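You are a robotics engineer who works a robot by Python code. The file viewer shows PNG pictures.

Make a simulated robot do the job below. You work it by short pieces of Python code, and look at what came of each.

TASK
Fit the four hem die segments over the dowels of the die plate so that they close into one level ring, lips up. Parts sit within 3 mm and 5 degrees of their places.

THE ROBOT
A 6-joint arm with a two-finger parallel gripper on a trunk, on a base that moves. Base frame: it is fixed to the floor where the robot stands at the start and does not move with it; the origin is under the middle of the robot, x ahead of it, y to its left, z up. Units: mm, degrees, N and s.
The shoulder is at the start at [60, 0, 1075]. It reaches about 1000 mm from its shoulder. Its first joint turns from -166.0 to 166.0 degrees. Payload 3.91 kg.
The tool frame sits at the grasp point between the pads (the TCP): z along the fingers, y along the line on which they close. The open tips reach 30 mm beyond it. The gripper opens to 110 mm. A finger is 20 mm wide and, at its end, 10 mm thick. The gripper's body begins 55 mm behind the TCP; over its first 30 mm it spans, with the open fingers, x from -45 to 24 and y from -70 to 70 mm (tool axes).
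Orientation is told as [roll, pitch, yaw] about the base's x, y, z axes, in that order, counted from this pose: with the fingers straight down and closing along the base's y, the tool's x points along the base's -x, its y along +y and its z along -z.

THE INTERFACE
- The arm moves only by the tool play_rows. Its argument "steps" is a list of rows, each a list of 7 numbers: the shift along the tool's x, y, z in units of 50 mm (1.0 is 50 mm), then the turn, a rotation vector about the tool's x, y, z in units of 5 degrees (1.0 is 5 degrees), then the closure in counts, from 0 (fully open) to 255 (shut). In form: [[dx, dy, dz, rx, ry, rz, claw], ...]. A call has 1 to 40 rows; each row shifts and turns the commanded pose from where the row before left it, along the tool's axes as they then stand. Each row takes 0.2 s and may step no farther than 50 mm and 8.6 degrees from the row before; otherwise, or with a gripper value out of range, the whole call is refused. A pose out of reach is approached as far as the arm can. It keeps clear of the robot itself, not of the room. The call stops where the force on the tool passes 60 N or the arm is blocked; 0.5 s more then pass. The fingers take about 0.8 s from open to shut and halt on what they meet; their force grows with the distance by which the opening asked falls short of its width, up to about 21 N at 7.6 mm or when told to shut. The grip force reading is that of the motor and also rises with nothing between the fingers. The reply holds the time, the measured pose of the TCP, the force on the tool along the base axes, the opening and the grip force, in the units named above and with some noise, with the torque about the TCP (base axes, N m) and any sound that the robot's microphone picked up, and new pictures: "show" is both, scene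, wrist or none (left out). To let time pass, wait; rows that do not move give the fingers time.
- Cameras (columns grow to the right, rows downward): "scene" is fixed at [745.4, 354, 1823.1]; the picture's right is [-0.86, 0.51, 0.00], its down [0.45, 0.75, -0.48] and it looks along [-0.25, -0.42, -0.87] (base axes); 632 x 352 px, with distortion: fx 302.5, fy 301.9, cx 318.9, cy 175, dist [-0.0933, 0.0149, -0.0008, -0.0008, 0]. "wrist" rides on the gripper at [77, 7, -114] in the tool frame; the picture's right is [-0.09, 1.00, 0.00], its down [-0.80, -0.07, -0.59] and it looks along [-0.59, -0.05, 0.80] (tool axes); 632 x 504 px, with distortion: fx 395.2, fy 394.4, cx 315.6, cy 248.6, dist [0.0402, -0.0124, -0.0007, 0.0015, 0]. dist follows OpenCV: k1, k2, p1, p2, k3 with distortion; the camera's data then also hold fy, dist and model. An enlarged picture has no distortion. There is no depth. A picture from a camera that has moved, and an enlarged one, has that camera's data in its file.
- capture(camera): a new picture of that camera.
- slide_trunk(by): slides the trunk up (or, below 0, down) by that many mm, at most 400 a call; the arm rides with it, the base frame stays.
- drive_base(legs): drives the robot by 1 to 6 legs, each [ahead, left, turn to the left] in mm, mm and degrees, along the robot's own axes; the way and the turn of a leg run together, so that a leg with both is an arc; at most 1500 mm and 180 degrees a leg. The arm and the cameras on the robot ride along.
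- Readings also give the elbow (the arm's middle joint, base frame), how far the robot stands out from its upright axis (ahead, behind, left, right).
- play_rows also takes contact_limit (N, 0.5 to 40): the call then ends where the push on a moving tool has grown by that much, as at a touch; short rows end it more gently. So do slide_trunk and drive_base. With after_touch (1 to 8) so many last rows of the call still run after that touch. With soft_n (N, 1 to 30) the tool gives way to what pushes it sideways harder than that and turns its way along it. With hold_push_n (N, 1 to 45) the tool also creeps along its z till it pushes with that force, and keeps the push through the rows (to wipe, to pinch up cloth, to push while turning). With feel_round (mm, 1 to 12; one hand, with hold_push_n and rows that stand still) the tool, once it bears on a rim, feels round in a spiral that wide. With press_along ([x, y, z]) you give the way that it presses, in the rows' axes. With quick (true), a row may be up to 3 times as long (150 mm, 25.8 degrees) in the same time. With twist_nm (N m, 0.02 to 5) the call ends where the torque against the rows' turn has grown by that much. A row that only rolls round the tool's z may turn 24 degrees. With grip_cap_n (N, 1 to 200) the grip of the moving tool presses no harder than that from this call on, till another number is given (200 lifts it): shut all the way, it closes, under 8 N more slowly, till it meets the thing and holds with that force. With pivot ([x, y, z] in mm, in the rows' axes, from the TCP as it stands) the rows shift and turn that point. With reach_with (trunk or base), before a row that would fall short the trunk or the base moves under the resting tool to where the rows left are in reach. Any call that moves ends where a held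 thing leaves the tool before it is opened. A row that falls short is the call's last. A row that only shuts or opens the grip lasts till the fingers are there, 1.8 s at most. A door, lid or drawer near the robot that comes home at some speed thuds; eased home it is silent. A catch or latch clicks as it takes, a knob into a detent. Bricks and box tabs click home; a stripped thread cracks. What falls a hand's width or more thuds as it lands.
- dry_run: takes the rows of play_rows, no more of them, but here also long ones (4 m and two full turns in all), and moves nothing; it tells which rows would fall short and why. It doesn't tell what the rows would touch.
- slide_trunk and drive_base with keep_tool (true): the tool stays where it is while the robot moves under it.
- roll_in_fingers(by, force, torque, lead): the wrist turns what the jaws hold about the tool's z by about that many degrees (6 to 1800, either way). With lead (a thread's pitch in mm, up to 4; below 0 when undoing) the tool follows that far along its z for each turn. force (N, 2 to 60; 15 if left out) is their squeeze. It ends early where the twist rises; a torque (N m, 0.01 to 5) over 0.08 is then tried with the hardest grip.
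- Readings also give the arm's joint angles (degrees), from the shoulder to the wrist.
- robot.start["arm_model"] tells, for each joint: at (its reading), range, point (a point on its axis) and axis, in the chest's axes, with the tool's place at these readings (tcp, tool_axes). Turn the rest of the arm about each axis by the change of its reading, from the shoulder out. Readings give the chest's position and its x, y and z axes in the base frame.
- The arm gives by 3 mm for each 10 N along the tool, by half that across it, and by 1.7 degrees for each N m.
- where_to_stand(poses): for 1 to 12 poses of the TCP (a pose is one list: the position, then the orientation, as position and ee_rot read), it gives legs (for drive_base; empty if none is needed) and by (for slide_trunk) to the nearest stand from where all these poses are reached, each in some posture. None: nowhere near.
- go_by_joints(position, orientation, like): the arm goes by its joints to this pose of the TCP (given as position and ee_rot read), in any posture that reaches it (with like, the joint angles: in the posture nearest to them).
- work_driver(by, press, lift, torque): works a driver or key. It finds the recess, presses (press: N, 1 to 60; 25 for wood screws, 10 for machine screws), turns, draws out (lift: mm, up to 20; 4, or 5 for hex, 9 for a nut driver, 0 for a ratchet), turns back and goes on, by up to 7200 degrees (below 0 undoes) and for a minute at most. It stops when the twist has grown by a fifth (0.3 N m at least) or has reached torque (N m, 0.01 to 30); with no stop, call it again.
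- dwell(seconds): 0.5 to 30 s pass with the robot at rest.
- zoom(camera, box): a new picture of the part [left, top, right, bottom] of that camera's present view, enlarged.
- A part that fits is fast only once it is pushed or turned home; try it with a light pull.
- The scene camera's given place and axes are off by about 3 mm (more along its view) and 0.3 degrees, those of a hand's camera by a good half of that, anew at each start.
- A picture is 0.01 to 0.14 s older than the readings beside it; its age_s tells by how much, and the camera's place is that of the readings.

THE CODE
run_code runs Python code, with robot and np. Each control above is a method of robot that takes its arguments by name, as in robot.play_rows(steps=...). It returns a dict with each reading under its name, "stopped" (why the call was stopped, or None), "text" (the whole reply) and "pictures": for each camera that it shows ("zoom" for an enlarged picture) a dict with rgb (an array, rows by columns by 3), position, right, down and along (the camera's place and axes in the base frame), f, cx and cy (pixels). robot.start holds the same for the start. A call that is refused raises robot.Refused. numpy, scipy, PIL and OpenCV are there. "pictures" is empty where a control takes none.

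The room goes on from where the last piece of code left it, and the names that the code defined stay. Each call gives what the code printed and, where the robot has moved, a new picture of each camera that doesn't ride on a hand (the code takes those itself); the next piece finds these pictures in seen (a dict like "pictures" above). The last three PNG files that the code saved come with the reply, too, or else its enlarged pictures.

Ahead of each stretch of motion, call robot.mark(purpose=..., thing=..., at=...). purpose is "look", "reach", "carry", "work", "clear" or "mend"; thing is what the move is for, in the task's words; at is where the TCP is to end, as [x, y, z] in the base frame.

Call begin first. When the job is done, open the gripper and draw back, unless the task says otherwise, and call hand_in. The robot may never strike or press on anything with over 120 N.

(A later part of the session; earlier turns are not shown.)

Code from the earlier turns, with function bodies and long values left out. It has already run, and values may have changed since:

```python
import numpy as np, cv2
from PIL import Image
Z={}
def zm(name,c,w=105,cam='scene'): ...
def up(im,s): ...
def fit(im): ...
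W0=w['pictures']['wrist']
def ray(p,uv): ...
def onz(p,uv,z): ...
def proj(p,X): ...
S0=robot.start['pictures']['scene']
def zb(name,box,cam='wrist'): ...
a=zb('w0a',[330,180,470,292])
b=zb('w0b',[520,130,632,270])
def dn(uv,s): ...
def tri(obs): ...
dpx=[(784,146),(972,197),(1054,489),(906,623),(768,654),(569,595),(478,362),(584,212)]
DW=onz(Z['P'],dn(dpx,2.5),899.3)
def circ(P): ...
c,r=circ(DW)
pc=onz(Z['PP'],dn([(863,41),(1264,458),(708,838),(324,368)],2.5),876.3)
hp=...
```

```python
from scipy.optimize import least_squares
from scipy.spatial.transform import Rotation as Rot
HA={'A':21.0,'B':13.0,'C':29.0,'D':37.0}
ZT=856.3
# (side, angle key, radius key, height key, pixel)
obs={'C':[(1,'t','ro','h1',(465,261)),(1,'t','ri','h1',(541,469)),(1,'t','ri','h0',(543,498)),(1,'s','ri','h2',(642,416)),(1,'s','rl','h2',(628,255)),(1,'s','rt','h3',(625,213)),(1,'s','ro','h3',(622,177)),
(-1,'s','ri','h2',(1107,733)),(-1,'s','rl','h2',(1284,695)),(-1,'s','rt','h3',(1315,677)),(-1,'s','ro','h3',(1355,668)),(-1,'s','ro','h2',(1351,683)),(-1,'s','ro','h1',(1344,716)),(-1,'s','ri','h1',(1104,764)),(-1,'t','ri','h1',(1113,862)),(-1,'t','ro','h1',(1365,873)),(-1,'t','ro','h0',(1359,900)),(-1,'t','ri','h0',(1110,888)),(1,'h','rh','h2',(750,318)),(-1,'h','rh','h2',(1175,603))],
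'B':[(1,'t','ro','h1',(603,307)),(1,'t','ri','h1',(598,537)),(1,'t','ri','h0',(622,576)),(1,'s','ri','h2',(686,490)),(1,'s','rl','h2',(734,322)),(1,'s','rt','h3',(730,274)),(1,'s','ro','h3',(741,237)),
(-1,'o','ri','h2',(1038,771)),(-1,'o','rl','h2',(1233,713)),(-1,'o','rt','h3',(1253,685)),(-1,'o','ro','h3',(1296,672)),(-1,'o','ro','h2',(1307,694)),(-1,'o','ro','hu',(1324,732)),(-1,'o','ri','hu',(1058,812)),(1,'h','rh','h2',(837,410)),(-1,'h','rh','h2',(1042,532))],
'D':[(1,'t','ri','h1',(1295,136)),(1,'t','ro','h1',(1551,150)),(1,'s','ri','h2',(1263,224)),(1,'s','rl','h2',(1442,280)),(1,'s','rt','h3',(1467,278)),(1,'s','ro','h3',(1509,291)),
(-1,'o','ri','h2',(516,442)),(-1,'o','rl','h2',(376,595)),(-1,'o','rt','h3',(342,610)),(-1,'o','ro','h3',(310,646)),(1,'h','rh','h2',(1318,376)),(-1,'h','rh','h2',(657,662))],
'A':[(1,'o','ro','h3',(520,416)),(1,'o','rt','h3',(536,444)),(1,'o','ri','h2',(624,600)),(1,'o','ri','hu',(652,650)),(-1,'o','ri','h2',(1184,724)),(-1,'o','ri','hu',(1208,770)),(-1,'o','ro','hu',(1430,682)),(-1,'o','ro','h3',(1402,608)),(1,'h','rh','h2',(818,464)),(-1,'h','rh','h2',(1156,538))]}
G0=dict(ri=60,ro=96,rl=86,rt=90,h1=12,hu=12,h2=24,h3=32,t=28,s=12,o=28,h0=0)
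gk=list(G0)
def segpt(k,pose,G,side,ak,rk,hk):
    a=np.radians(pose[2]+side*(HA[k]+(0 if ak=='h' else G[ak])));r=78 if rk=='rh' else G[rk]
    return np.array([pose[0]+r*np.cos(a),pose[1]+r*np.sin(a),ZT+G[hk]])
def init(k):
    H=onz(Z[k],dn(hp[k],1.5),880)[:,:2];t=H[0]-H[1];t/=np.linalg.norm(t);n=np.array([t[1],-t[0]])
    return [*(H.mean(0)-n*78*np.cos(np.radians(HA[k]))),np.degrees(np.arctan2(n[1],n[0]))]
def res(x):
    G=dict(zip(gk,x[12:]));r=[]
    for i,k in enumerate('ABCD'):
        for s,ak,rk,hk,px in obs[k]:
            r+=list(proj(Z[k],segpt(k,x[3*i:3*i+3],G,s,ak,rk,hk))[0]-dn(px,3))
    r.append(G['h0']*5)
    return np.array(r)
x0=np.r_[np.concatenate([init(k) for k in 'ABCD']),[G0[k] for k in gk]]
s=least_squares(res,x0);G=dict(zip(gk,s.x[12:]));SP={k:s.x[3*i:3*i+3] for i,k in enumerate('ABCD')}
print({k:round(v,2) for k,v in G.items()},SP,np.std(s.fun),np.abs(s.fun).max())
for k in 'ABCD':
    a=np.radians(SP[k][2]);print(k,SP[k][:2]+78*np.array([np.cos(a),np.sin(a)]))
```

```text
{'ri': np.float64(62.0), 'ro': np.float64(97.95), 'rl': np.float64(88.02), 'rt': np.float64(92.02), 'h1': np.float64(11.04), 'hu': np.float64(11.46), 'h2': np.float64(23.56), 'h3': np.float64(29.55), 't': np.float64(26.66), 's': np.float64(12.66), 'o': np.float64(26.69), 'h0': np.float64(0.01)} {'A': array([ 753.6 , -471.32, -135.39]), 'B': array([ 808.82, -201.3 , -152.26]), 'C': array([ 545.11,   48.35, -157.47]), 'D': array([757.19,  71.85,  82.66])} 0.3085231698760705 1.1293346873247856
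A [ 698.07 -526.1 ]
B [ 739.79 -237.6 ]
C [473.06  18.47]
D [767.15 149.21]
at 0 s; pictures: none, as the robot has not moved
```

```python
PC=c.copy()
ang=np.degrees(np.arctan2(DW[:,1]-PC[1],DW[:,0]-PC[0]))
TA={'C':(ang[5]+ang[6])/2,'B':(ang[3]+ang[4])/2,'D':(ang[2]+ang[1]+360)/2,'A':(ang[0]+ang[7])/2}
print(TA)
RG=79.6
def wrap(a): return (a+180)%360-180
def u(a): return np.array([np.cos(np.radians(a)),np.sin(np.radians(a))])
OFF={'C':90,'B':-90,'D':-90,'A':90}
poses=[]
for k in 'CBDA':
    p1=[*(SP[k][:2]+RG*u(SP[k][2])),890,0,0,wrap(SP[k][2]+OFF[k])]
    p2=[*(PC+RG*u(TA[k])),910,0,0,wrap(TA[k]+OFF[k])]
    p1=[float(v) for v in p1];p2=[float(v) for v in p2]
    poses+= [p1,p2];print(k,np.array(p1),np.array(p2))
    print(robot.where_to_stand(poses=[p1,p2])['text'])
hi=[[*p[:2],980,*p[3:]] for p in (poses[4],poses[6])]
print(robot.where_to_stand(poses=poses+hi))
```

```text
{'C': np.float64(-8.307553743454323), 'B': np.float64(73.8362710348843), 'D': np.float64(163.95157857958452), 'A': np.float64(-98.13223106325707)}
C [471.59  17.85 890.     0.     0.   -67.47] [ 617.19 -243.64  910.      0.      0.     81.69]
legs: []
by: 0.0
B [ 738.37 -238.35  890.      0.      0.    117.74] [ 560.59 -155.68  910.      0.      0.    -16.16]
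legs: [[75.0, -75.0, 0.0]]
by: 0.0
D [767.35 150.8  890.     0.     0.    -7.34] [ 461.93 -210.13  910.      0.      0.     73.95]
legs: [[75.0, 75.0, 0.0]]
by: 0.0
A [ 696.93 -527.22  890.      0.      0.    -45.39] [ 527.17 -310.93  910.      0.      0.     -8.13]
legs: [[75.0, -225.0, 0.0]]
by: 0.0
{'stopped': None, 'text': 'legs: [[75.0, -150.0, 0.0]]\nby: 0.0', 'legs': [[75.0, -150.0, 0.0]], 'by': 0.0, 'pictures': {}}
at 0 s; pictures: scene
```

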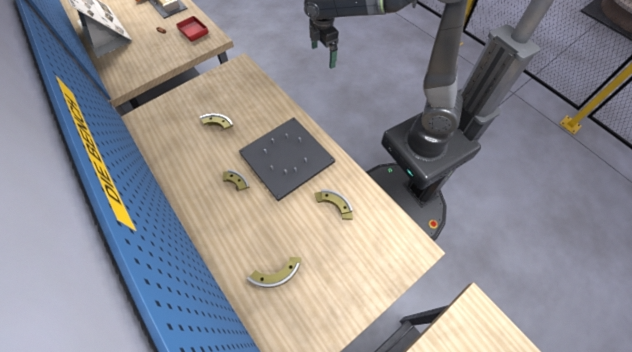

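```python
a=zb('base',[330,110,490,260],'scene');Image.fromarray(up(a['rgb'],2.5)).save('a.png')
b=zb('w0c',[0,40,280,240]);Image.fromarray(up(b['rgb'],2)).save('b.png')
print('table edge',onz(S0,[(247,55),(444,253)],856))
for z in (0,100,150,200,250,300): print(z,onz(W0,[(170,115),(300,82),(620,2)],z).round().tolist())
print('leg foot',onz(W0,[(172,80),(182,80),(186,92)],0))
R0=np.array([[-1,0,0],[0,1,0],[0,0,-1.]])
def Rof(rpy): return Rot.from_euler('xyz',rpy,degrees=True).as_matrix()@R0
def row(p0,Ra,p1,Rb,cl):
    return [*map(float,Ra.T@(np.array(p1)-p0)/50),*map(float,np.degrees(Rot.from_matrix(Ra.T@Rb).as_rotvec())/5),float(cl)]
p0=np.array(robot.start['position']);Ra=Rof(robot.start['ee_rot'])
for d in (720,740,760,780):
    for z in (890,980):
        print(d,z,robot.dry_run(steps=[row(p0,Ra,[60+d*0.96,-d*0.28,z],Rof([0,0,0]),0)])['text'])
```

```text
table edge [[ 432.07 -849.43  856.  ]
 [ 269.84  353.12  856.  ]]
0 [[569.0, -872.0, 0.0], [506.0, -457.0, 0.0], [391.0, 403.0, 0.0]]
100 [[540.0, -833.0, 100.0], [482.0, -451.0, 100.0], [376.0, 340.0, 100.0]]
150 [[525.0, -813.0, 150.0], [470.0, -448.0, 150.0], [369.0, 308.0, 150.0]]
200 [[511.0, -794.0, 200.0], [458.0, -445.0, 200.0], [361.0, 277.0, 200.0]]
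250 [[496.0, -774.0, 250.0], [446.0, -442.0, 250.0], [354.0, 245.0, 250.0]]
300 [[482.0, -755.0, 300.0], [434.0, -439.0, 300.0], [346.0, 214.0, 300.0]]
leg foot [[ 469.41 -834.14    0.  ]
 [ 471.76 -804.74    0.  ]
 [ 505.9  -802.77    0.  ]]
720 890 every row is in reach
720 980 every row is in reach
740 890 every row is in reach
740 980 every row is in reach
760 890 every row is in reach
760 980 every row is in reach
780 890 every row is in reach
780 980 every row is in reach
at 0 s; pictures: scene, a.png, b.png
```

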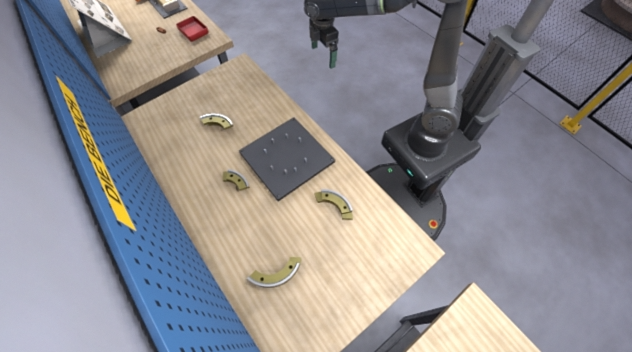

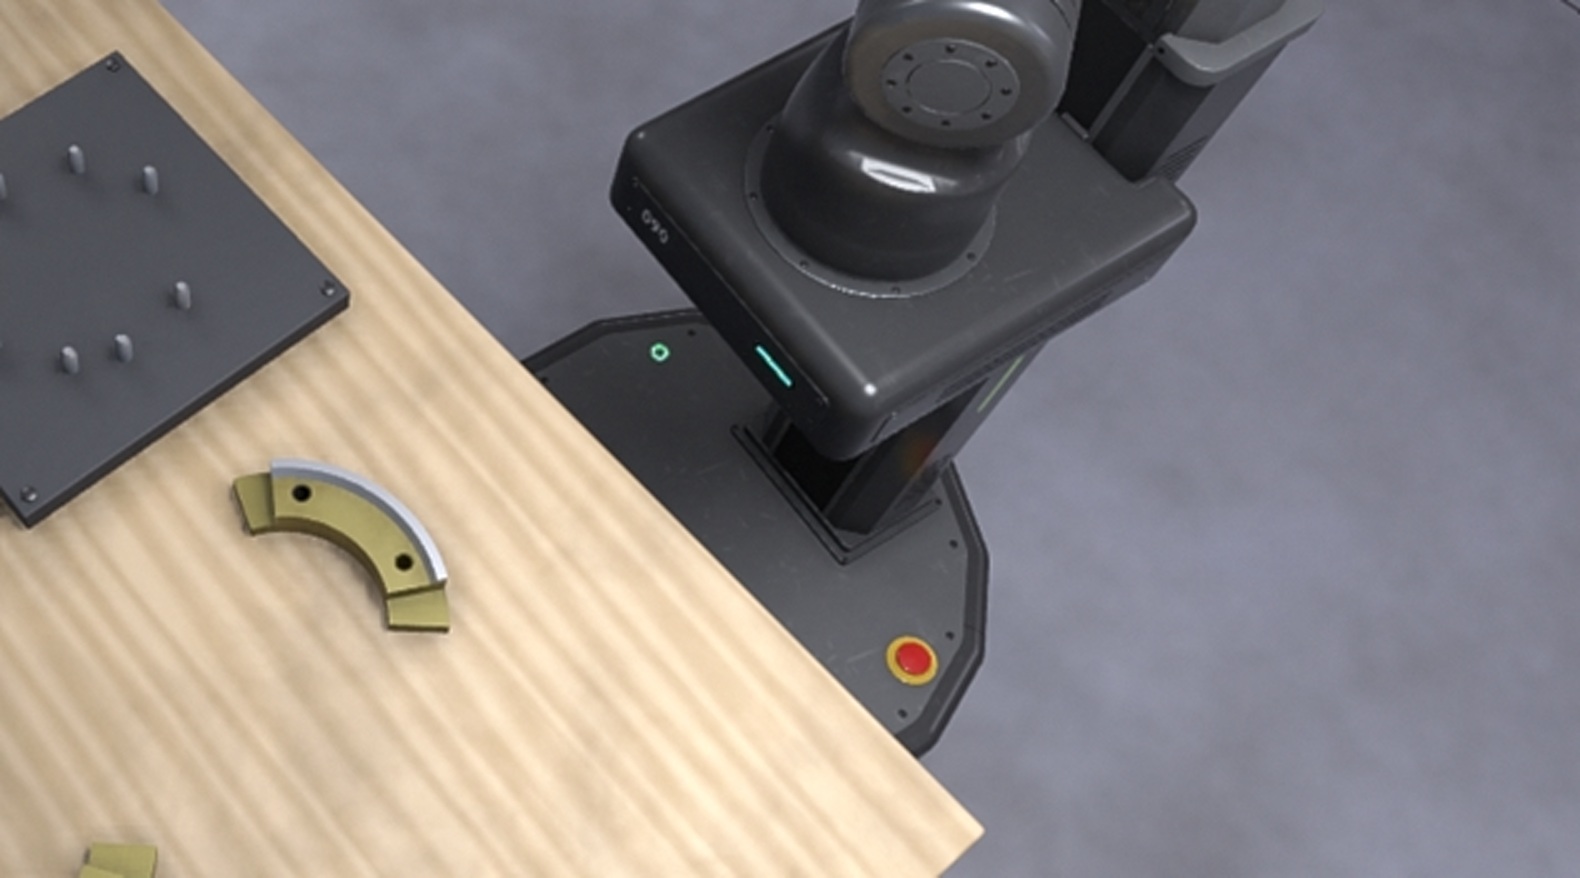

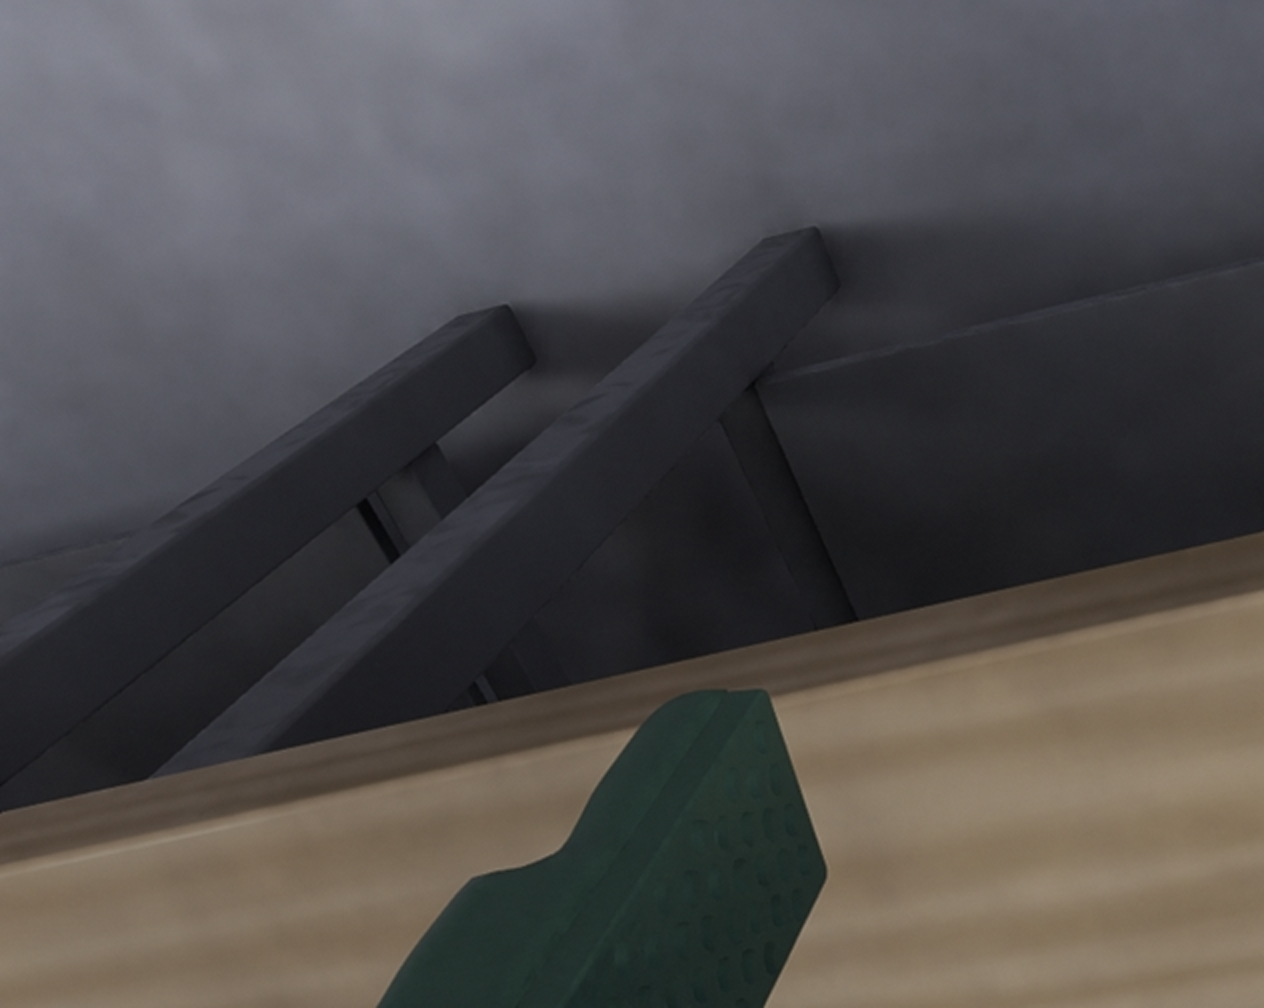

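```python
robot.mark(purpose='reach',thing='hem die segments (stand where all four and the die plate are in reach)',at=[313,-525,1134])
r=robot.drive_base(legs=[[30,-135,0]])
print(r['text'])
w=robot.capture(camera='wrist'); W1=w['pictures']['wrist'];print(w['text'])
print({k:v for k,v in W1.items() if k!='rgb'})
im=up(W1['rgb'],2).copy()
for q in proj(W1,np.vstack([DW,pc])):
    cv2.circle(im,tuple(int(round(v)) for v in (q+0.5)*2-0.5),3,(255,0,0),1)
Image.fromarray(im).save('w1.png')
```

```text
time_s: 1.7
position: [311.8, -525.8, 1134.0]
ee_rot: [0.1, 0.1, -0.1]
wrist_force: [-0.1, 0.4, 0.0]
moment: [-0.01, 0.01, 0.01]
finger_gap: 110.0
grip_force: 0.1
joint angles: [51.8, 21.9, 0.0, 85.1, 0.0, 73.1, -51.8]
elbow: [159.5, -225.1, 1491.2]
trunk travel left (down, up): [-490.0, 50.0]
robot x, y, heading: [28.8, -136.9, -0.1]
stands out: [388.0, 280.0, 280.0, 460.0]
chest position: [30.5, -136.0, 1073.6]
chest axes: [[1.0, -0.0019, -0.0003], [0.0019, 1.0, 0.0013], [0.0003, -0.0013, 1.0]]
taken
{'position': array([ 234.9, -519. , 1247.8]), 'right': array([0.09, 1.  , 0.  ]), 'down': array([ 0.8 , -0.07,  0.59]), 'along': array([ 0.59, -0.05, -0.8 ]), 'f': 395.2, 'cx': 315.6, 'cy': 248.6, 'fy': 394.4, 'dist': array([ 0.04, -0.01, -0.  ,  0.  ,  0.  ]), 'model': 'radial', 'age_s': 0.052}
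at 2 s; pictures: scene, w1.png
```

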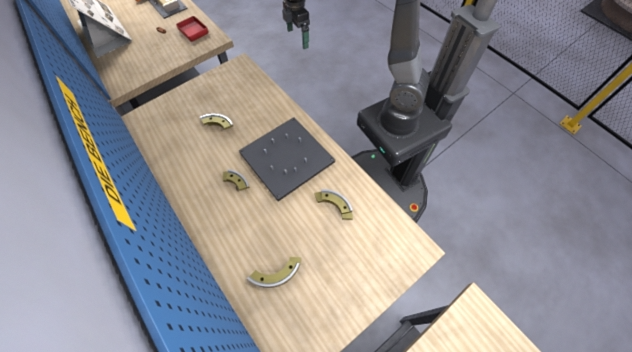

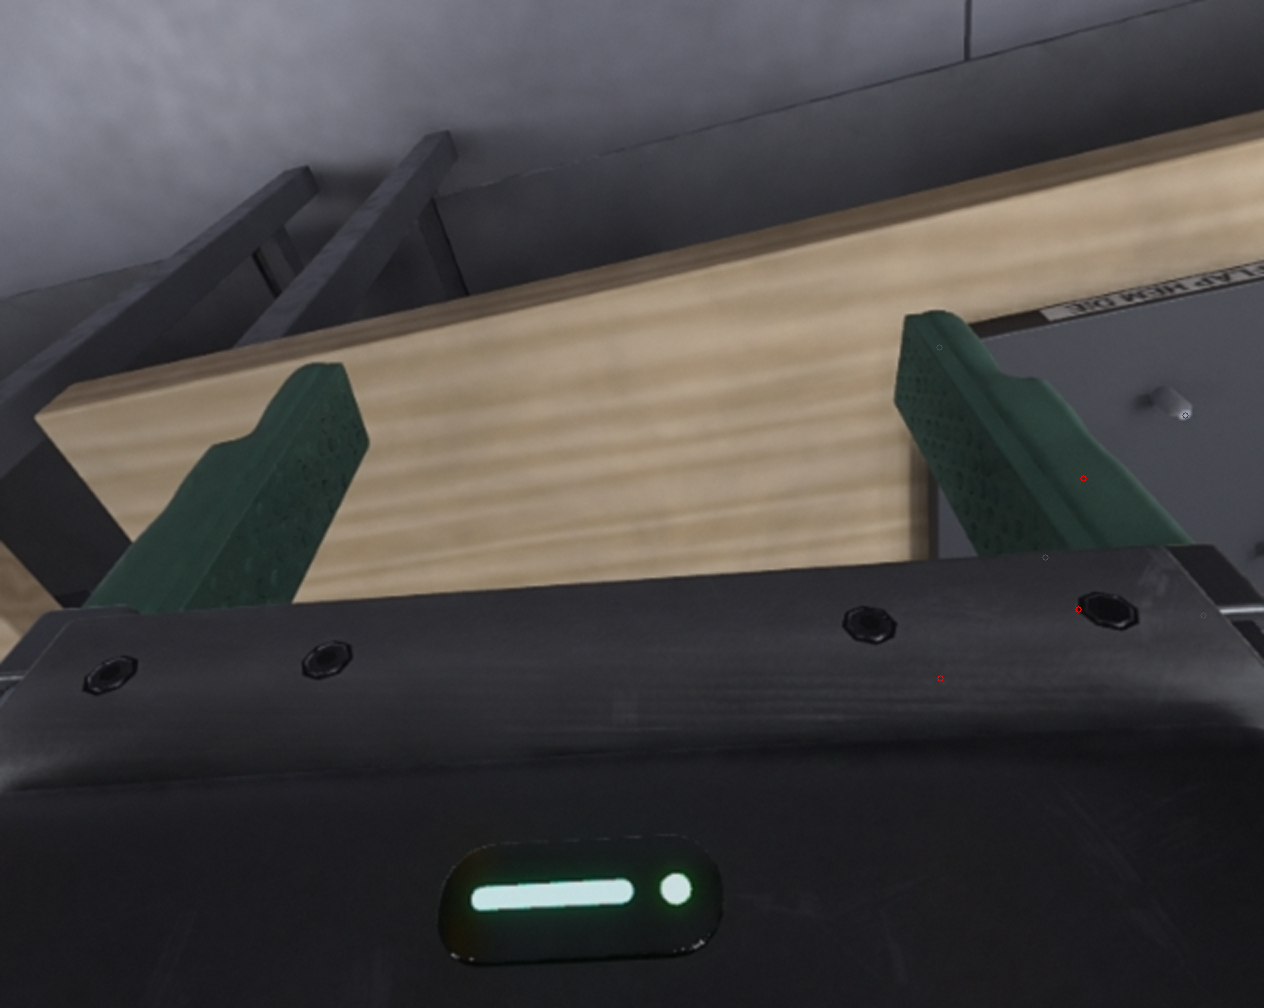

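```python
from math import comb
last=r
def bez(P,n=400):
    P=np.array(P,float);m=len(P)-1;t=np.linspace(0,1,n)[:,None]
    return sum(comb(m,i)*t**i*(1-t)**(m-i)*P[i] for i in range(m+1))
def sstep(x): x=np.clip(x,0,1);return x*x*(3-2*x)
def plan(pts,rpy0,rpy1,cl0,cl1,vmax=44,wmax=8.2,acc=14,rot=(0,1),clr=(0.1,0.8),vend=None):
    """pts: dense path. returns rows, poses"""
    pts=np.array(pts,float);ds=np.linalg.norm(np.diff(pts,axis=0),axis=1);S=np.r_[0,np.cumsum(ds)];f=S/S[-1]
    g=np.clip((f-rot[0])/(rot[1]-rot[0]),0,1);g=0.7*g+0.3*sstep(g)
    rp=np.array(rpy0,float)+g[:,None]*(np.array(rpy1,float)-rpy0)
    da=np.linalg.norm(np.diff(rp,axis=0),axis=1)
    de=np.maximum(ds,da*vmax/wmax);E=np.r_[0,np.cumsum(de)];Em=(E[1:]+E[:-1])/2
    v=np.minimum(vmax,np.minimum(np.sqrt(2*acc*Em+1e-6),np.sqrt(2*acc*(E[-1]-Em)+1e-6)))
    T=np.r_[0,np.cumsum(de/v)];n=max(1,int(np.ceil(T[-1])));tt=np.linspace(0,T[-1],n+1)
    I=lambda y:np.interp(tt,T,y)
    P=np.stack([I(pts[:,i]) for i in range(3)],1);Q=np.stack([I(rp[:,i]) for i in range(3)],1)
    C=cl0+(cl1-cl0)*np.clip((I(f)-clr[0])/(clr[1]-clr[0]),0,1)
    rows=[row(P[i],Rof(Q[i]),P[i+1],Rof(Q[i+1]),round(C[i+1])) for i in range(n)]
    return rows,np.c_[P,Q,C]
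def cnt(gap): return round((110-gap)/110*255)
LOG=[]
def play(rows,**kw):
    global last
    kw.setdefault('show','none')
    last=robot.play_rows(steps=rows,**kw);LOG.append(last);print(last['text']);print('stopped',last['stopped']);return last
def cur(): return np.array(last['position'],float),np.array(last['ee_rot'],float)
p,q=cur()
g=np.array(poses[0]);tg=np.array([g[0],g[1],935])
rows,PP=plan(bez([p,p+(tg-p)*[0.5,0.5,0.2],tg+[0,0,90],tg]),q,g[3:],0,cnt(66))
print(len(rows),robot.dry_run(steps=rows)['text'])
robot.mark(purpose='reach',thing='first hem die segment (two low tongues)',at=[float(g[0]),float(g[1]),890.0])
play(rows,show='wrist');print(tg,g[3:])
def segedges(k,pose,z0,G=G,n=40):
    ends={'A':('o','o'),'B':('o','t'),'C':('t','t'),'D':('o','t')}[k]  # cw, ccw
    top=[s*(HA[k]+(G['o'] if e=='o' else G['s'])) for s,e in zip((-1,1),ends)]
    bot=[s*(HA[k]+(G['s'] if e=='o' else G['t'])) for s,e in zip((-1,1),ends)]
    def L(r0,r1,a0,a1,h0,h1,n=n):
        t=np.linspace(0,1,n);r=r0+(r1-r0)*t;a=np.radians(pose[2]+a0+(a1-a0)*t)
        return np.c_[pose[0]+r*np.cos(a),pose[1]+r*np.sin(a),z0+h0+(h1-h0)*t]
    E={'it':L(62,62,*top,G['h2'],G['h2']),'lb':L(88,88,*top,G['h2'],G['h2']),'lt':L(92,92,*top,G['h3'],G['h3']),'ot':L(98,98,*top,G['h3'],G['h3']),'ib':L(62,62,*bot,0,0),'ob':L(98,98,*bot,0,0)}
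    for i,e in enumerate(ends):
        E[f'e{i}']=L(62,88,top[i],top[i],G['h2'],G['h2'],12)
        if e=='t':
            E[f't{i}']=L(62,98,bot[i],bot[i],G['h1'],G['h1'],12);E[f'tb{i}']=L(62,98,bot[i],bot[i],0,0,12)
            E[f'ti{i}']=L(62,62,top[i],bot[i],G['h1'],G['h1'],8);E[f'to{i}']=L(98,98,top[i],bot[i],G['h1'],G['h1'],8)
        else: E[f'u{i}']=L(62,98,top[i],top[i],G['hu'],G['hu'],12)
        t=np.linspace(0,2*np.pi,24);hc=np.array(pose[:2])+78*u(pose[2]+(2*i-1)*HA[k])
        E[f'h{i}']=np.c_[hc[0]+6.3*np.cos(t),hc[1]+6.3*np.sin(t),np.full(24,z0+G['h2'])]
    return E
def draw(p,lines,s=2,col=(255,0,0),im=None):
    if im is None: im=up(p['rgb'],s).copy()
    for l in lines:
        qq=(proj(p,l)+0.5)*s-0.5
        cv2.polylines(im,[np.round(qq*16).astype(np.int32)],False,col,1,cv2.LINE_AA,4)
    return im
WC=robot.capture(camera='wrist')['pictures']['wrist']
Image.fromarray(draw(WC,segedges('C',SP['C'],ZT).values())).save('a.png')
```

```text
18 every row is in reach
time_s: 6.2
position: [472.0, 20.6, 935.4]
ee_rot: [0.1, 0.0, -67.4]
wrist_force: [-0.5, -0.7, 0.3]
moment: [0.01, 0.01, 0.02]
finger_gap: 64.6
grip_force: 0.0
joint angles: [-31.3, 36.5, 0.0, 103.8, 0.0, 39.5, 98.5]
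elbow: [273.3, -23.2, 1450.6]
joints allow a turn about the tool's z of: [70.0, -270.0]
trunk travel left (down, up): [-490.0, 50.0]
robot x, y, heading: [28.8, -137.0, -0.1]
stands out: [504.0, 280.0, 280.0, 280.0]
chest position: [30.6, -134.5, 1075.6]
chest axes: [[1.0, -0.0019, -0.0008], [0.0019, 1.0, -0.0007], [0.0008, 0.0007, 1.0]]
stopped None
[471.59  17.85 935.  ] [  0.     0.   -67.47]
at 6 s; pictures: scene, a.png
```

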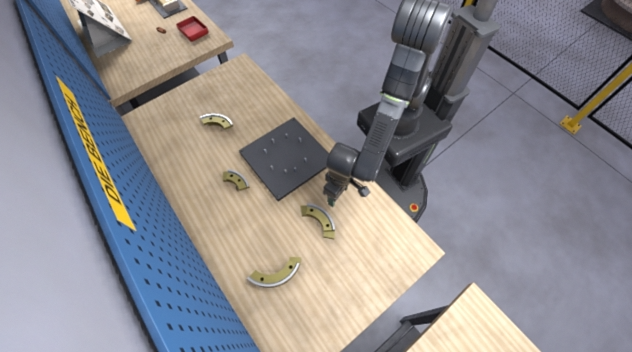

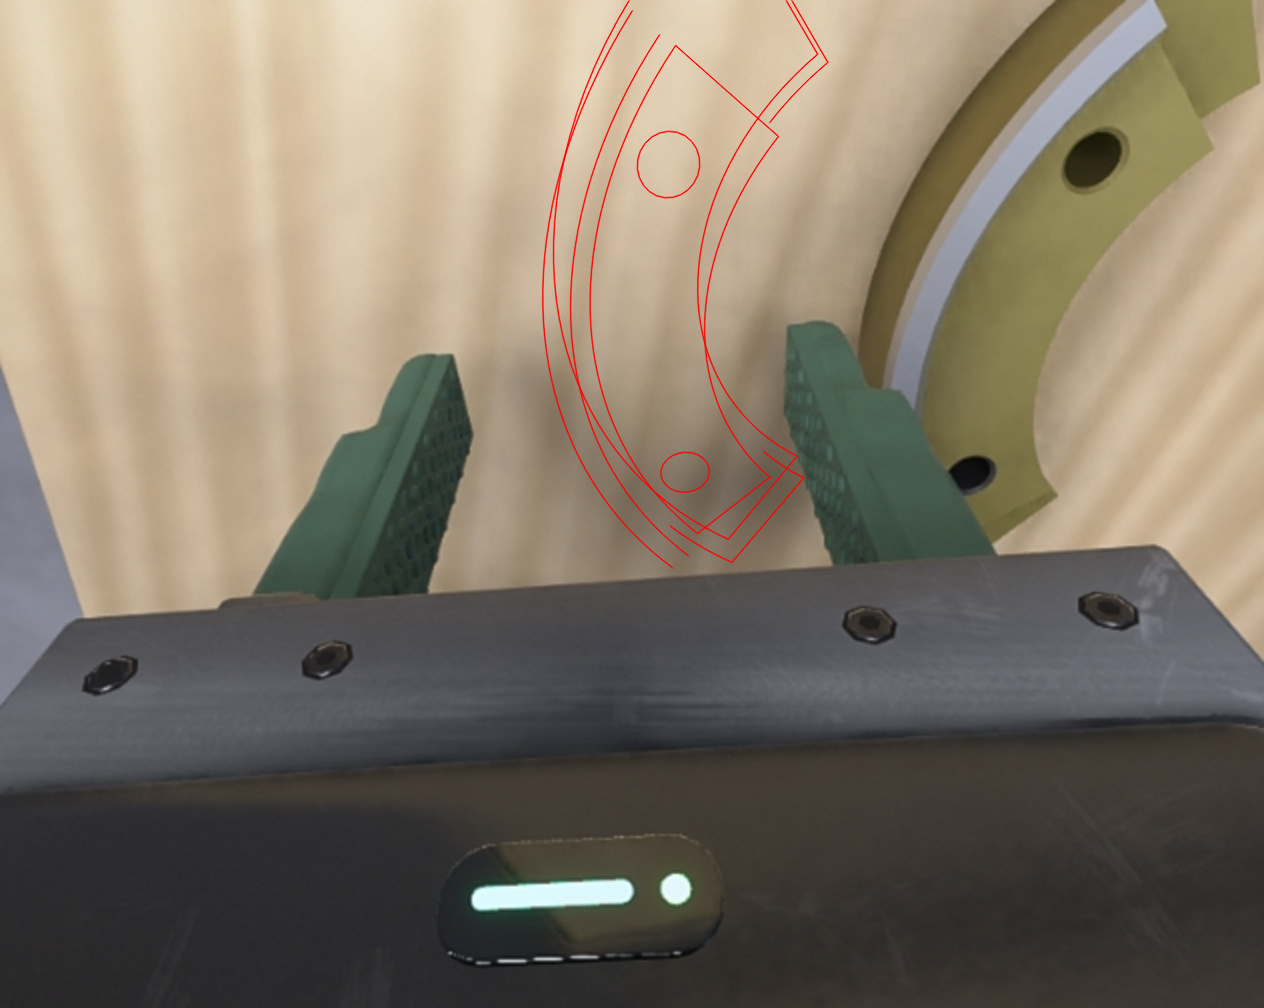

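```python
print(PP)
zm('C2',(320,220),80)
for n,c_,w_ in [('A2',(216,121),70),('B2',(236,180),70),('D2',(275,273),80),('P2',(287,155),110)]: zm(n,c_,w_)
ims=[draw(Z[k+'2'],segedges(k,SP[k],ZT).values(),1.5) for k in 'ABD']
im=up(Z['P2']['rgb'],1.5).copy()
for qq in proj(Z['P2'],np.vstack([DW,pc])): cv2.circle(im,tuple(int(round(v)) for v in (qq+0.5)*1.5-0.5),4,(255,0,0),1)
Image.fromarray(np.vstack([np.hstack(ims[:2]),np.hstack([ims[2],im])])).save('a.png')
Image.fromarray(up(Z['C2']['rgb'],3)).save('b.png')
H=onz(WC,dn([(970,474),(1096,160)],2),ZT+23.5);print(H,np.linalg.norm(H[0]-H[1]))
```

```text
[[ 311.8  -525.8  1134.      0.1     0.1    -0.1     0.  ]
 [ 314.22 -517.58 1132.79    0.1     0.1    -0.77    0.  ]
 [ 320.07 -497.66 1129.77    0.1     0.1    -2.48    0.  ]
 [ 329.4  -465.92 1124.74    0.09    0.09   -5.47    0.22]
 [ 340.93 -426.68 1118.11    0.09    0.09   -9.55    9.93]
 [ 352.48 -387.38 1110.98    0.08    0.08  -14.01   19.68]
 [ 364.   -348.18 1103.33    0.07    0.07  -18.75   29.43]
 [ 375.5  -309.09 1095.09    0.06    0.06  -23.71   39.17]
 [ 386.95 -270.13 1086.18    0.06    0.06  -28.82   48.92]
 [ 398.35 -231.34 1076.5     0.05    0.05  -33.99   58.67]
 [ 409.68 -192.77 1065.89    0.04    0.04  -39.16   68.41]
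 [ 420.93 -154.51 1054.14    0.03    0.03  -44.25   78.16]
 [ 432.04 -116.7  1040.92    0.03    0.03  -49.19   87.9 ]
 [ 442.95  -79.58 1025.72    0.02    0.02  -53.92   97.65]
 [ 453.5   -43.69 1007.61    0.01    0.01  -58.35  102.  ]
 [ 463.18  -10.74  984.87    0.01    0.01  -62.39  102.  ]
 [ 469.34   10.2   960.99    0.      0.    -65.26  102.  ]
 [ 471.4    17.22  942.52    0.      0.    -66.89  102.  ]
 [ 471.59   17.85  935.      0.      0.    -67.47  102.  ]]
C2 {'f': 2350.6, 'cx': 307.3, 'cy': -176.8} (351, 632, 3)
A2 {'f': 2613.6, 'cx': 1221.0, 'cy': 650.8} (351, 632, 3)
B2 {'f': 2669.2, 'cx': 1055.1, 'cy': 130.0} (351, 632, 3)
D2 {'f': 2262.4, 'cx': 651.1, 'cy': -571.2} (351, 632, 3)
P2 {'f': 1716.3, 'cx': 498.8, 'cy': 290.0} (351, 632, 3)
[[567.05   8.82 879.8 ]
 [548.79  83.02 879.8 ]] 76.41526626302002
at 6 s; pictures: a.png, b.png
```

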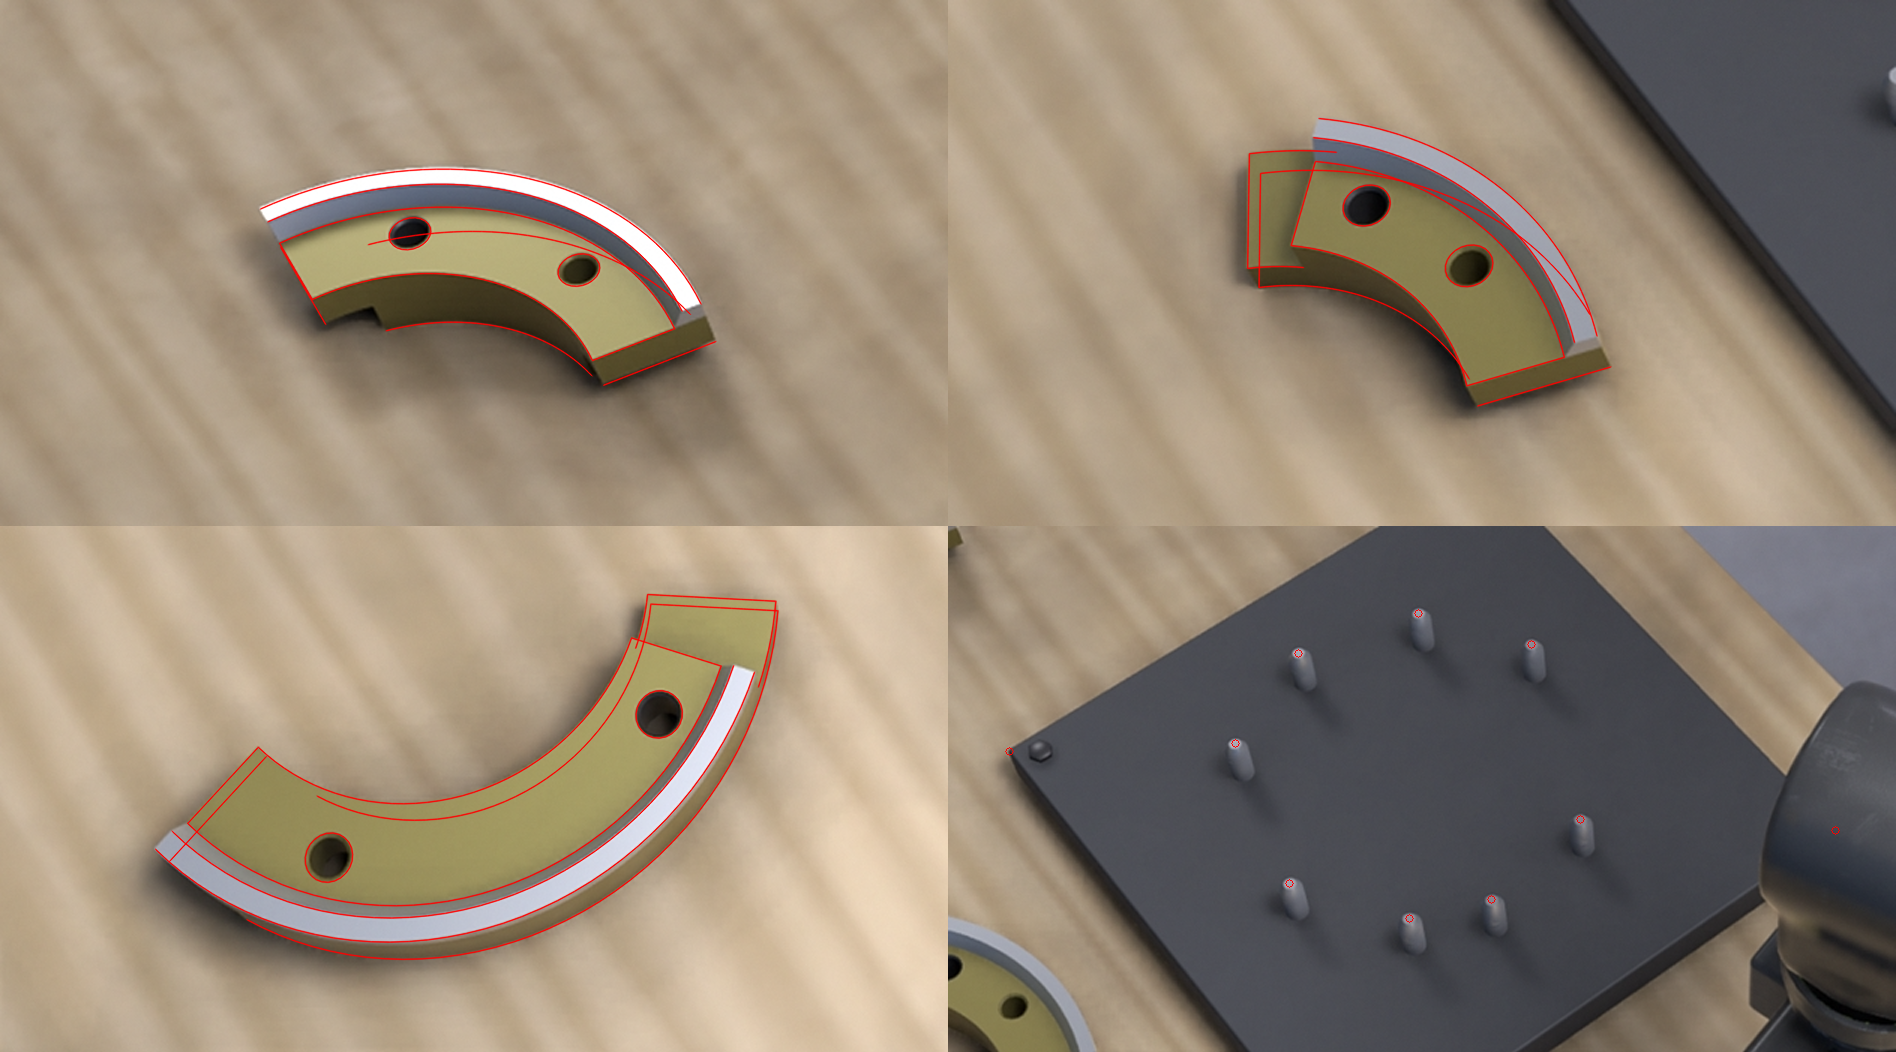

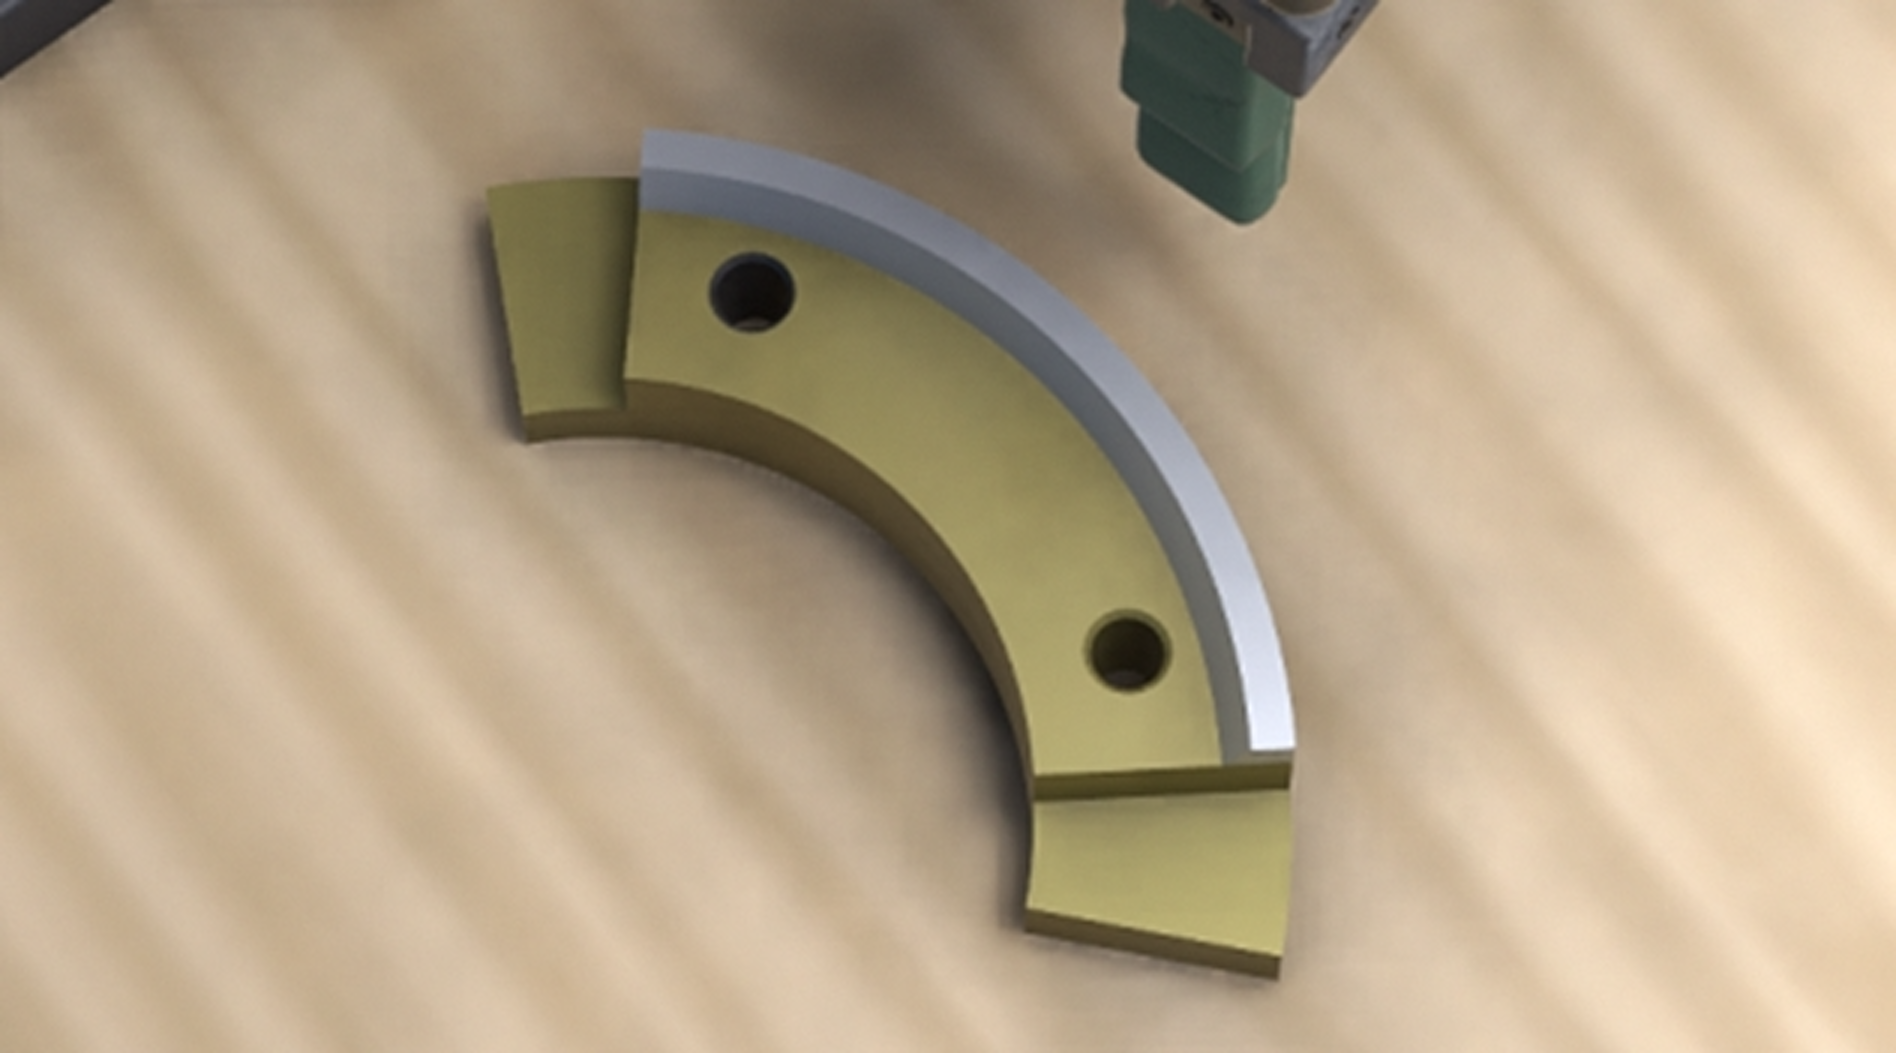

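```python
oC2=[(1,'t','ro','h1',(487,188)),(1,'t','ri','h1',(523,415)),(1,'t','ri','h0',(527,443)),(1,'s','ri','h2',(624,378)),(1,'s','rl','h2',(639,209)),(1,'s','rt','h3',(640,167)),(1,'s','ro','h3',(644,129)),
(-1,'s','ri','h2',(1035,775)),(-1,'s','rl','h2',(1222,765)),(-1,'s','rt','h3',(1251,750)),(-1,'s','ro','h3',(1295,747)),(-1,'s','ro','h1',(1290,789)),(-1,'s','ri','h1',(1034,801)),(-1,'t','ri','h1',(1027,908)),(-1,'t','ro','h1',(1281,957)),(-1,'t','ro','h0',(1279,980)),(-1,'t','ri','h0',(1026,931)),(1,'h','rh','h2',(752,292)),(-1,'h','rh','h2',(1128,651))]
s=least_squares(lambda x:np.concatenate([proj(Z['C2'],segpt('C',x,G,*o[:4]))[0]-dn(o[4],3) for o in oC2]),SP['C']+[80,20,-8])
SP['C']=s.x;print(s.x,np.std(s.fun),segpt('C',s.x,G,1,'h','rh','h2'),segpt('C',s.x,G,-1,'h','rh','h2'))
print(tri([(WC,dn((1096,160),2)),(Z['C2'],dn((1128,651),3))]),tri([(WC,dn((1214,148),2)),(Z['C2'],dn((1035,775),3))]),tri([(WC,dn((1058,495),2)),(Z['C2'],dn((624,378),3))]))
from scipy.ndimage import map_coordinates, gaussian_filter
# repeated readings while standing
ps=[robot.capture(camera='wrist')['pictures']['wrist'] for i in range(6)]
np.set_printoptions(precision=4)
for pp in ps: print(pp['position'],pp['along'],pp['right'])
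np.set_printoptions(precision=2)
print(LOG[-1]['pictures']['wrist']['position'],WC['position'])
Image.fromarray(draw(ps[-1],segedges('C',SP['C'],ZT).values())).save('a.png')
```

```text
[ 625.99   61.86 -166.02] 0.28640826005551 [568.92   8.69 879.86] [550.65  82.08 879.86]
(array([550.08,  82.24, 878.11]), [0.7, 0.7]) (array([570.65,  90.93, 878.25]), [0.59, 0.59]) (array([591.29,  10.71, 881.08]), [0.29, 0.29])
[ 447.9   94.3 1049. ] [ 0.1811 -0.5661 -0.8042] [0.9531 0.3028 0.0015]
[ 447.9   94.3 1049. ] [ 0.1811 -0.5661 -0.8042] [0.9531 0.3028 0.0015]
[ 447.9   94.3 1049. ] [ 0.1811 -0.5661 -0.8042] [0.9531 0.3028 0.0015]
[ 447.9   94.3 1049. ] [ 0.1811 -0.5661 -0.8042] [0.9531 0.3028 0.0015]
[ 447.9   94.3 1049. ] [ 0.1811 -0.5661 -0.8042] [0.9531 0.3028 0.0015]
[ 447.9   94.3 1049. ] [ 0.1811 -0.5661 -0.8042] [0.9531 0.3028 0.0015]
[ 447.9   94.3 1049. ] [ 447.9   94.3 1049. ]
at 6 s; pictures: a.png
```

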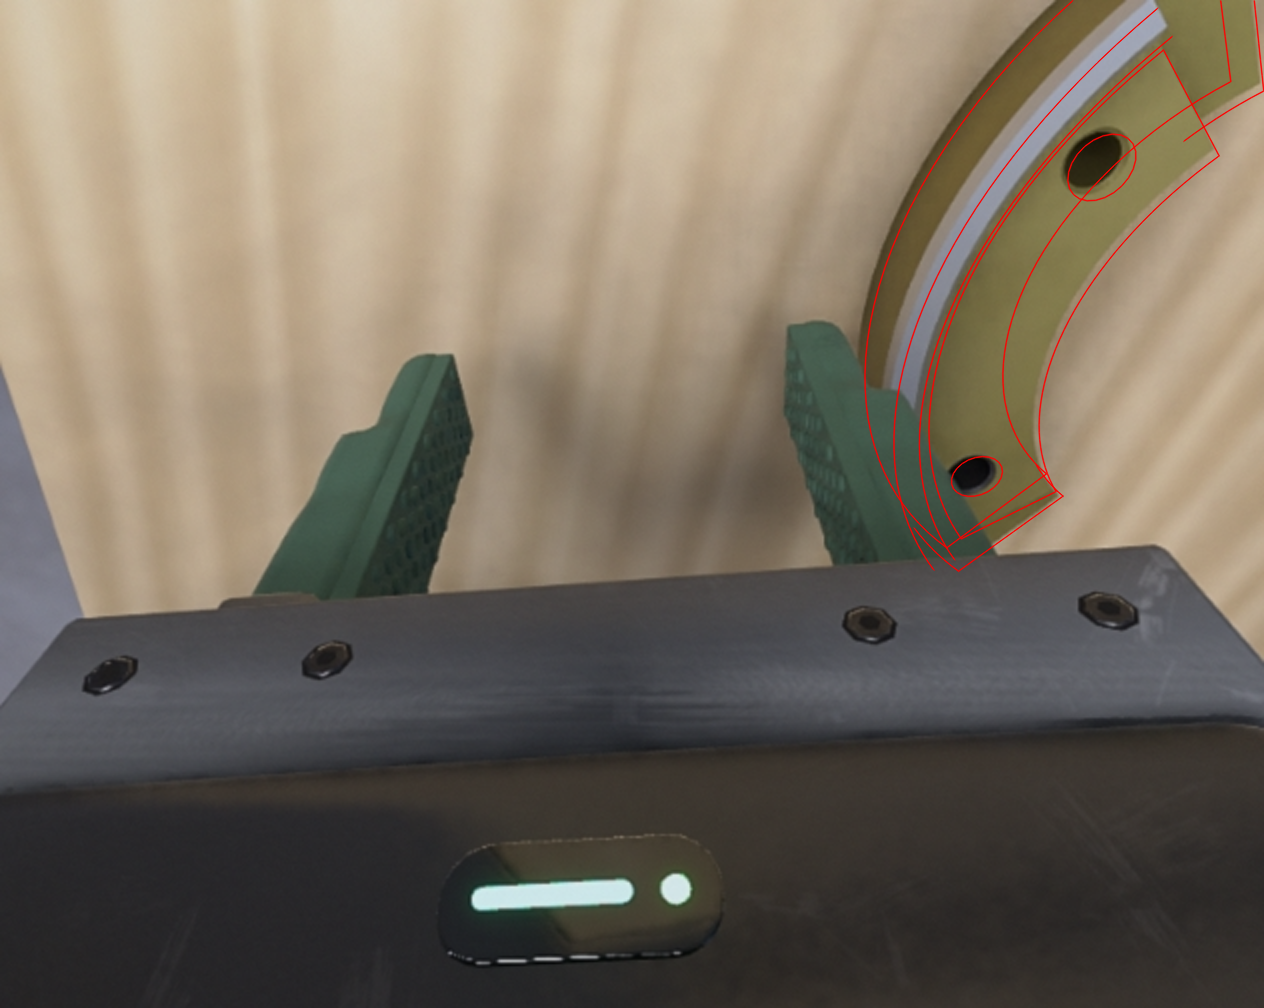

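```python
p,q=cur()
k='C';g=np.array([*(SP[k][:2]+RG*u(SP[k][2])+[-1,0.3]),890,0,0,wrap(SP[k][2]+OFF[k])]);tg=np.array([g[0],g[1],928])
rows,PP=plan(bez([p,[*(p+(tg-p)*0.8)[:2],p[2]],tg]),q,g[3:],cnt(66),cnt(66))
robot.mark(purpose='reach',thing='first hem die segment (two low tongues), at its new place',at=[float(v) for v in g[:3]])
play(rows,show='wrist');print(tg,g[3:])
WC=robot.capture(camera='wrist')['pictures']['wrist']
a=zb('wC',[140,0,520,300])
Image.fromarray(draw(a,segedges('C',SP['C'],ZT).values())).save('a.png')
```

```text
time_s: 7.7
position: [548.3, 41.7, 926.9]
ee_rot: [-0.3, 0.0, -76.1]
wrist_force: [0.5, 0.9, -0.4]
moment: [0.03, 0.04, -0.04]
finger_gap: 64.6
grip_force: 0.0
joint angles: [-28.8, 43.9, 0.0, 90.1, 0.0, 46.1, 104.9]
elbow: [316.8, -8.0, 1416.9]
joints allow a turn about the tool's z of: [60.0, -270.0]
trunk travel left (down, up): [-490.0, 50.0]
robot x, y, heading: [28.8, -137.0, -0.1]
stands out: [579.0, 280.0, 291.0, 280.0]
chest position: [30.8, -134.5, 1075.6]
chest axes: [[1.0, -0.0019, -0.001], [0.0019, 1.0, -0.0008], [0.001, 0.0008, 1.0]]
stopped None
[547.74  42.94 928.  ] [  0.     0.   -76.02]
at 8 s; pictures: scene, a.png
```

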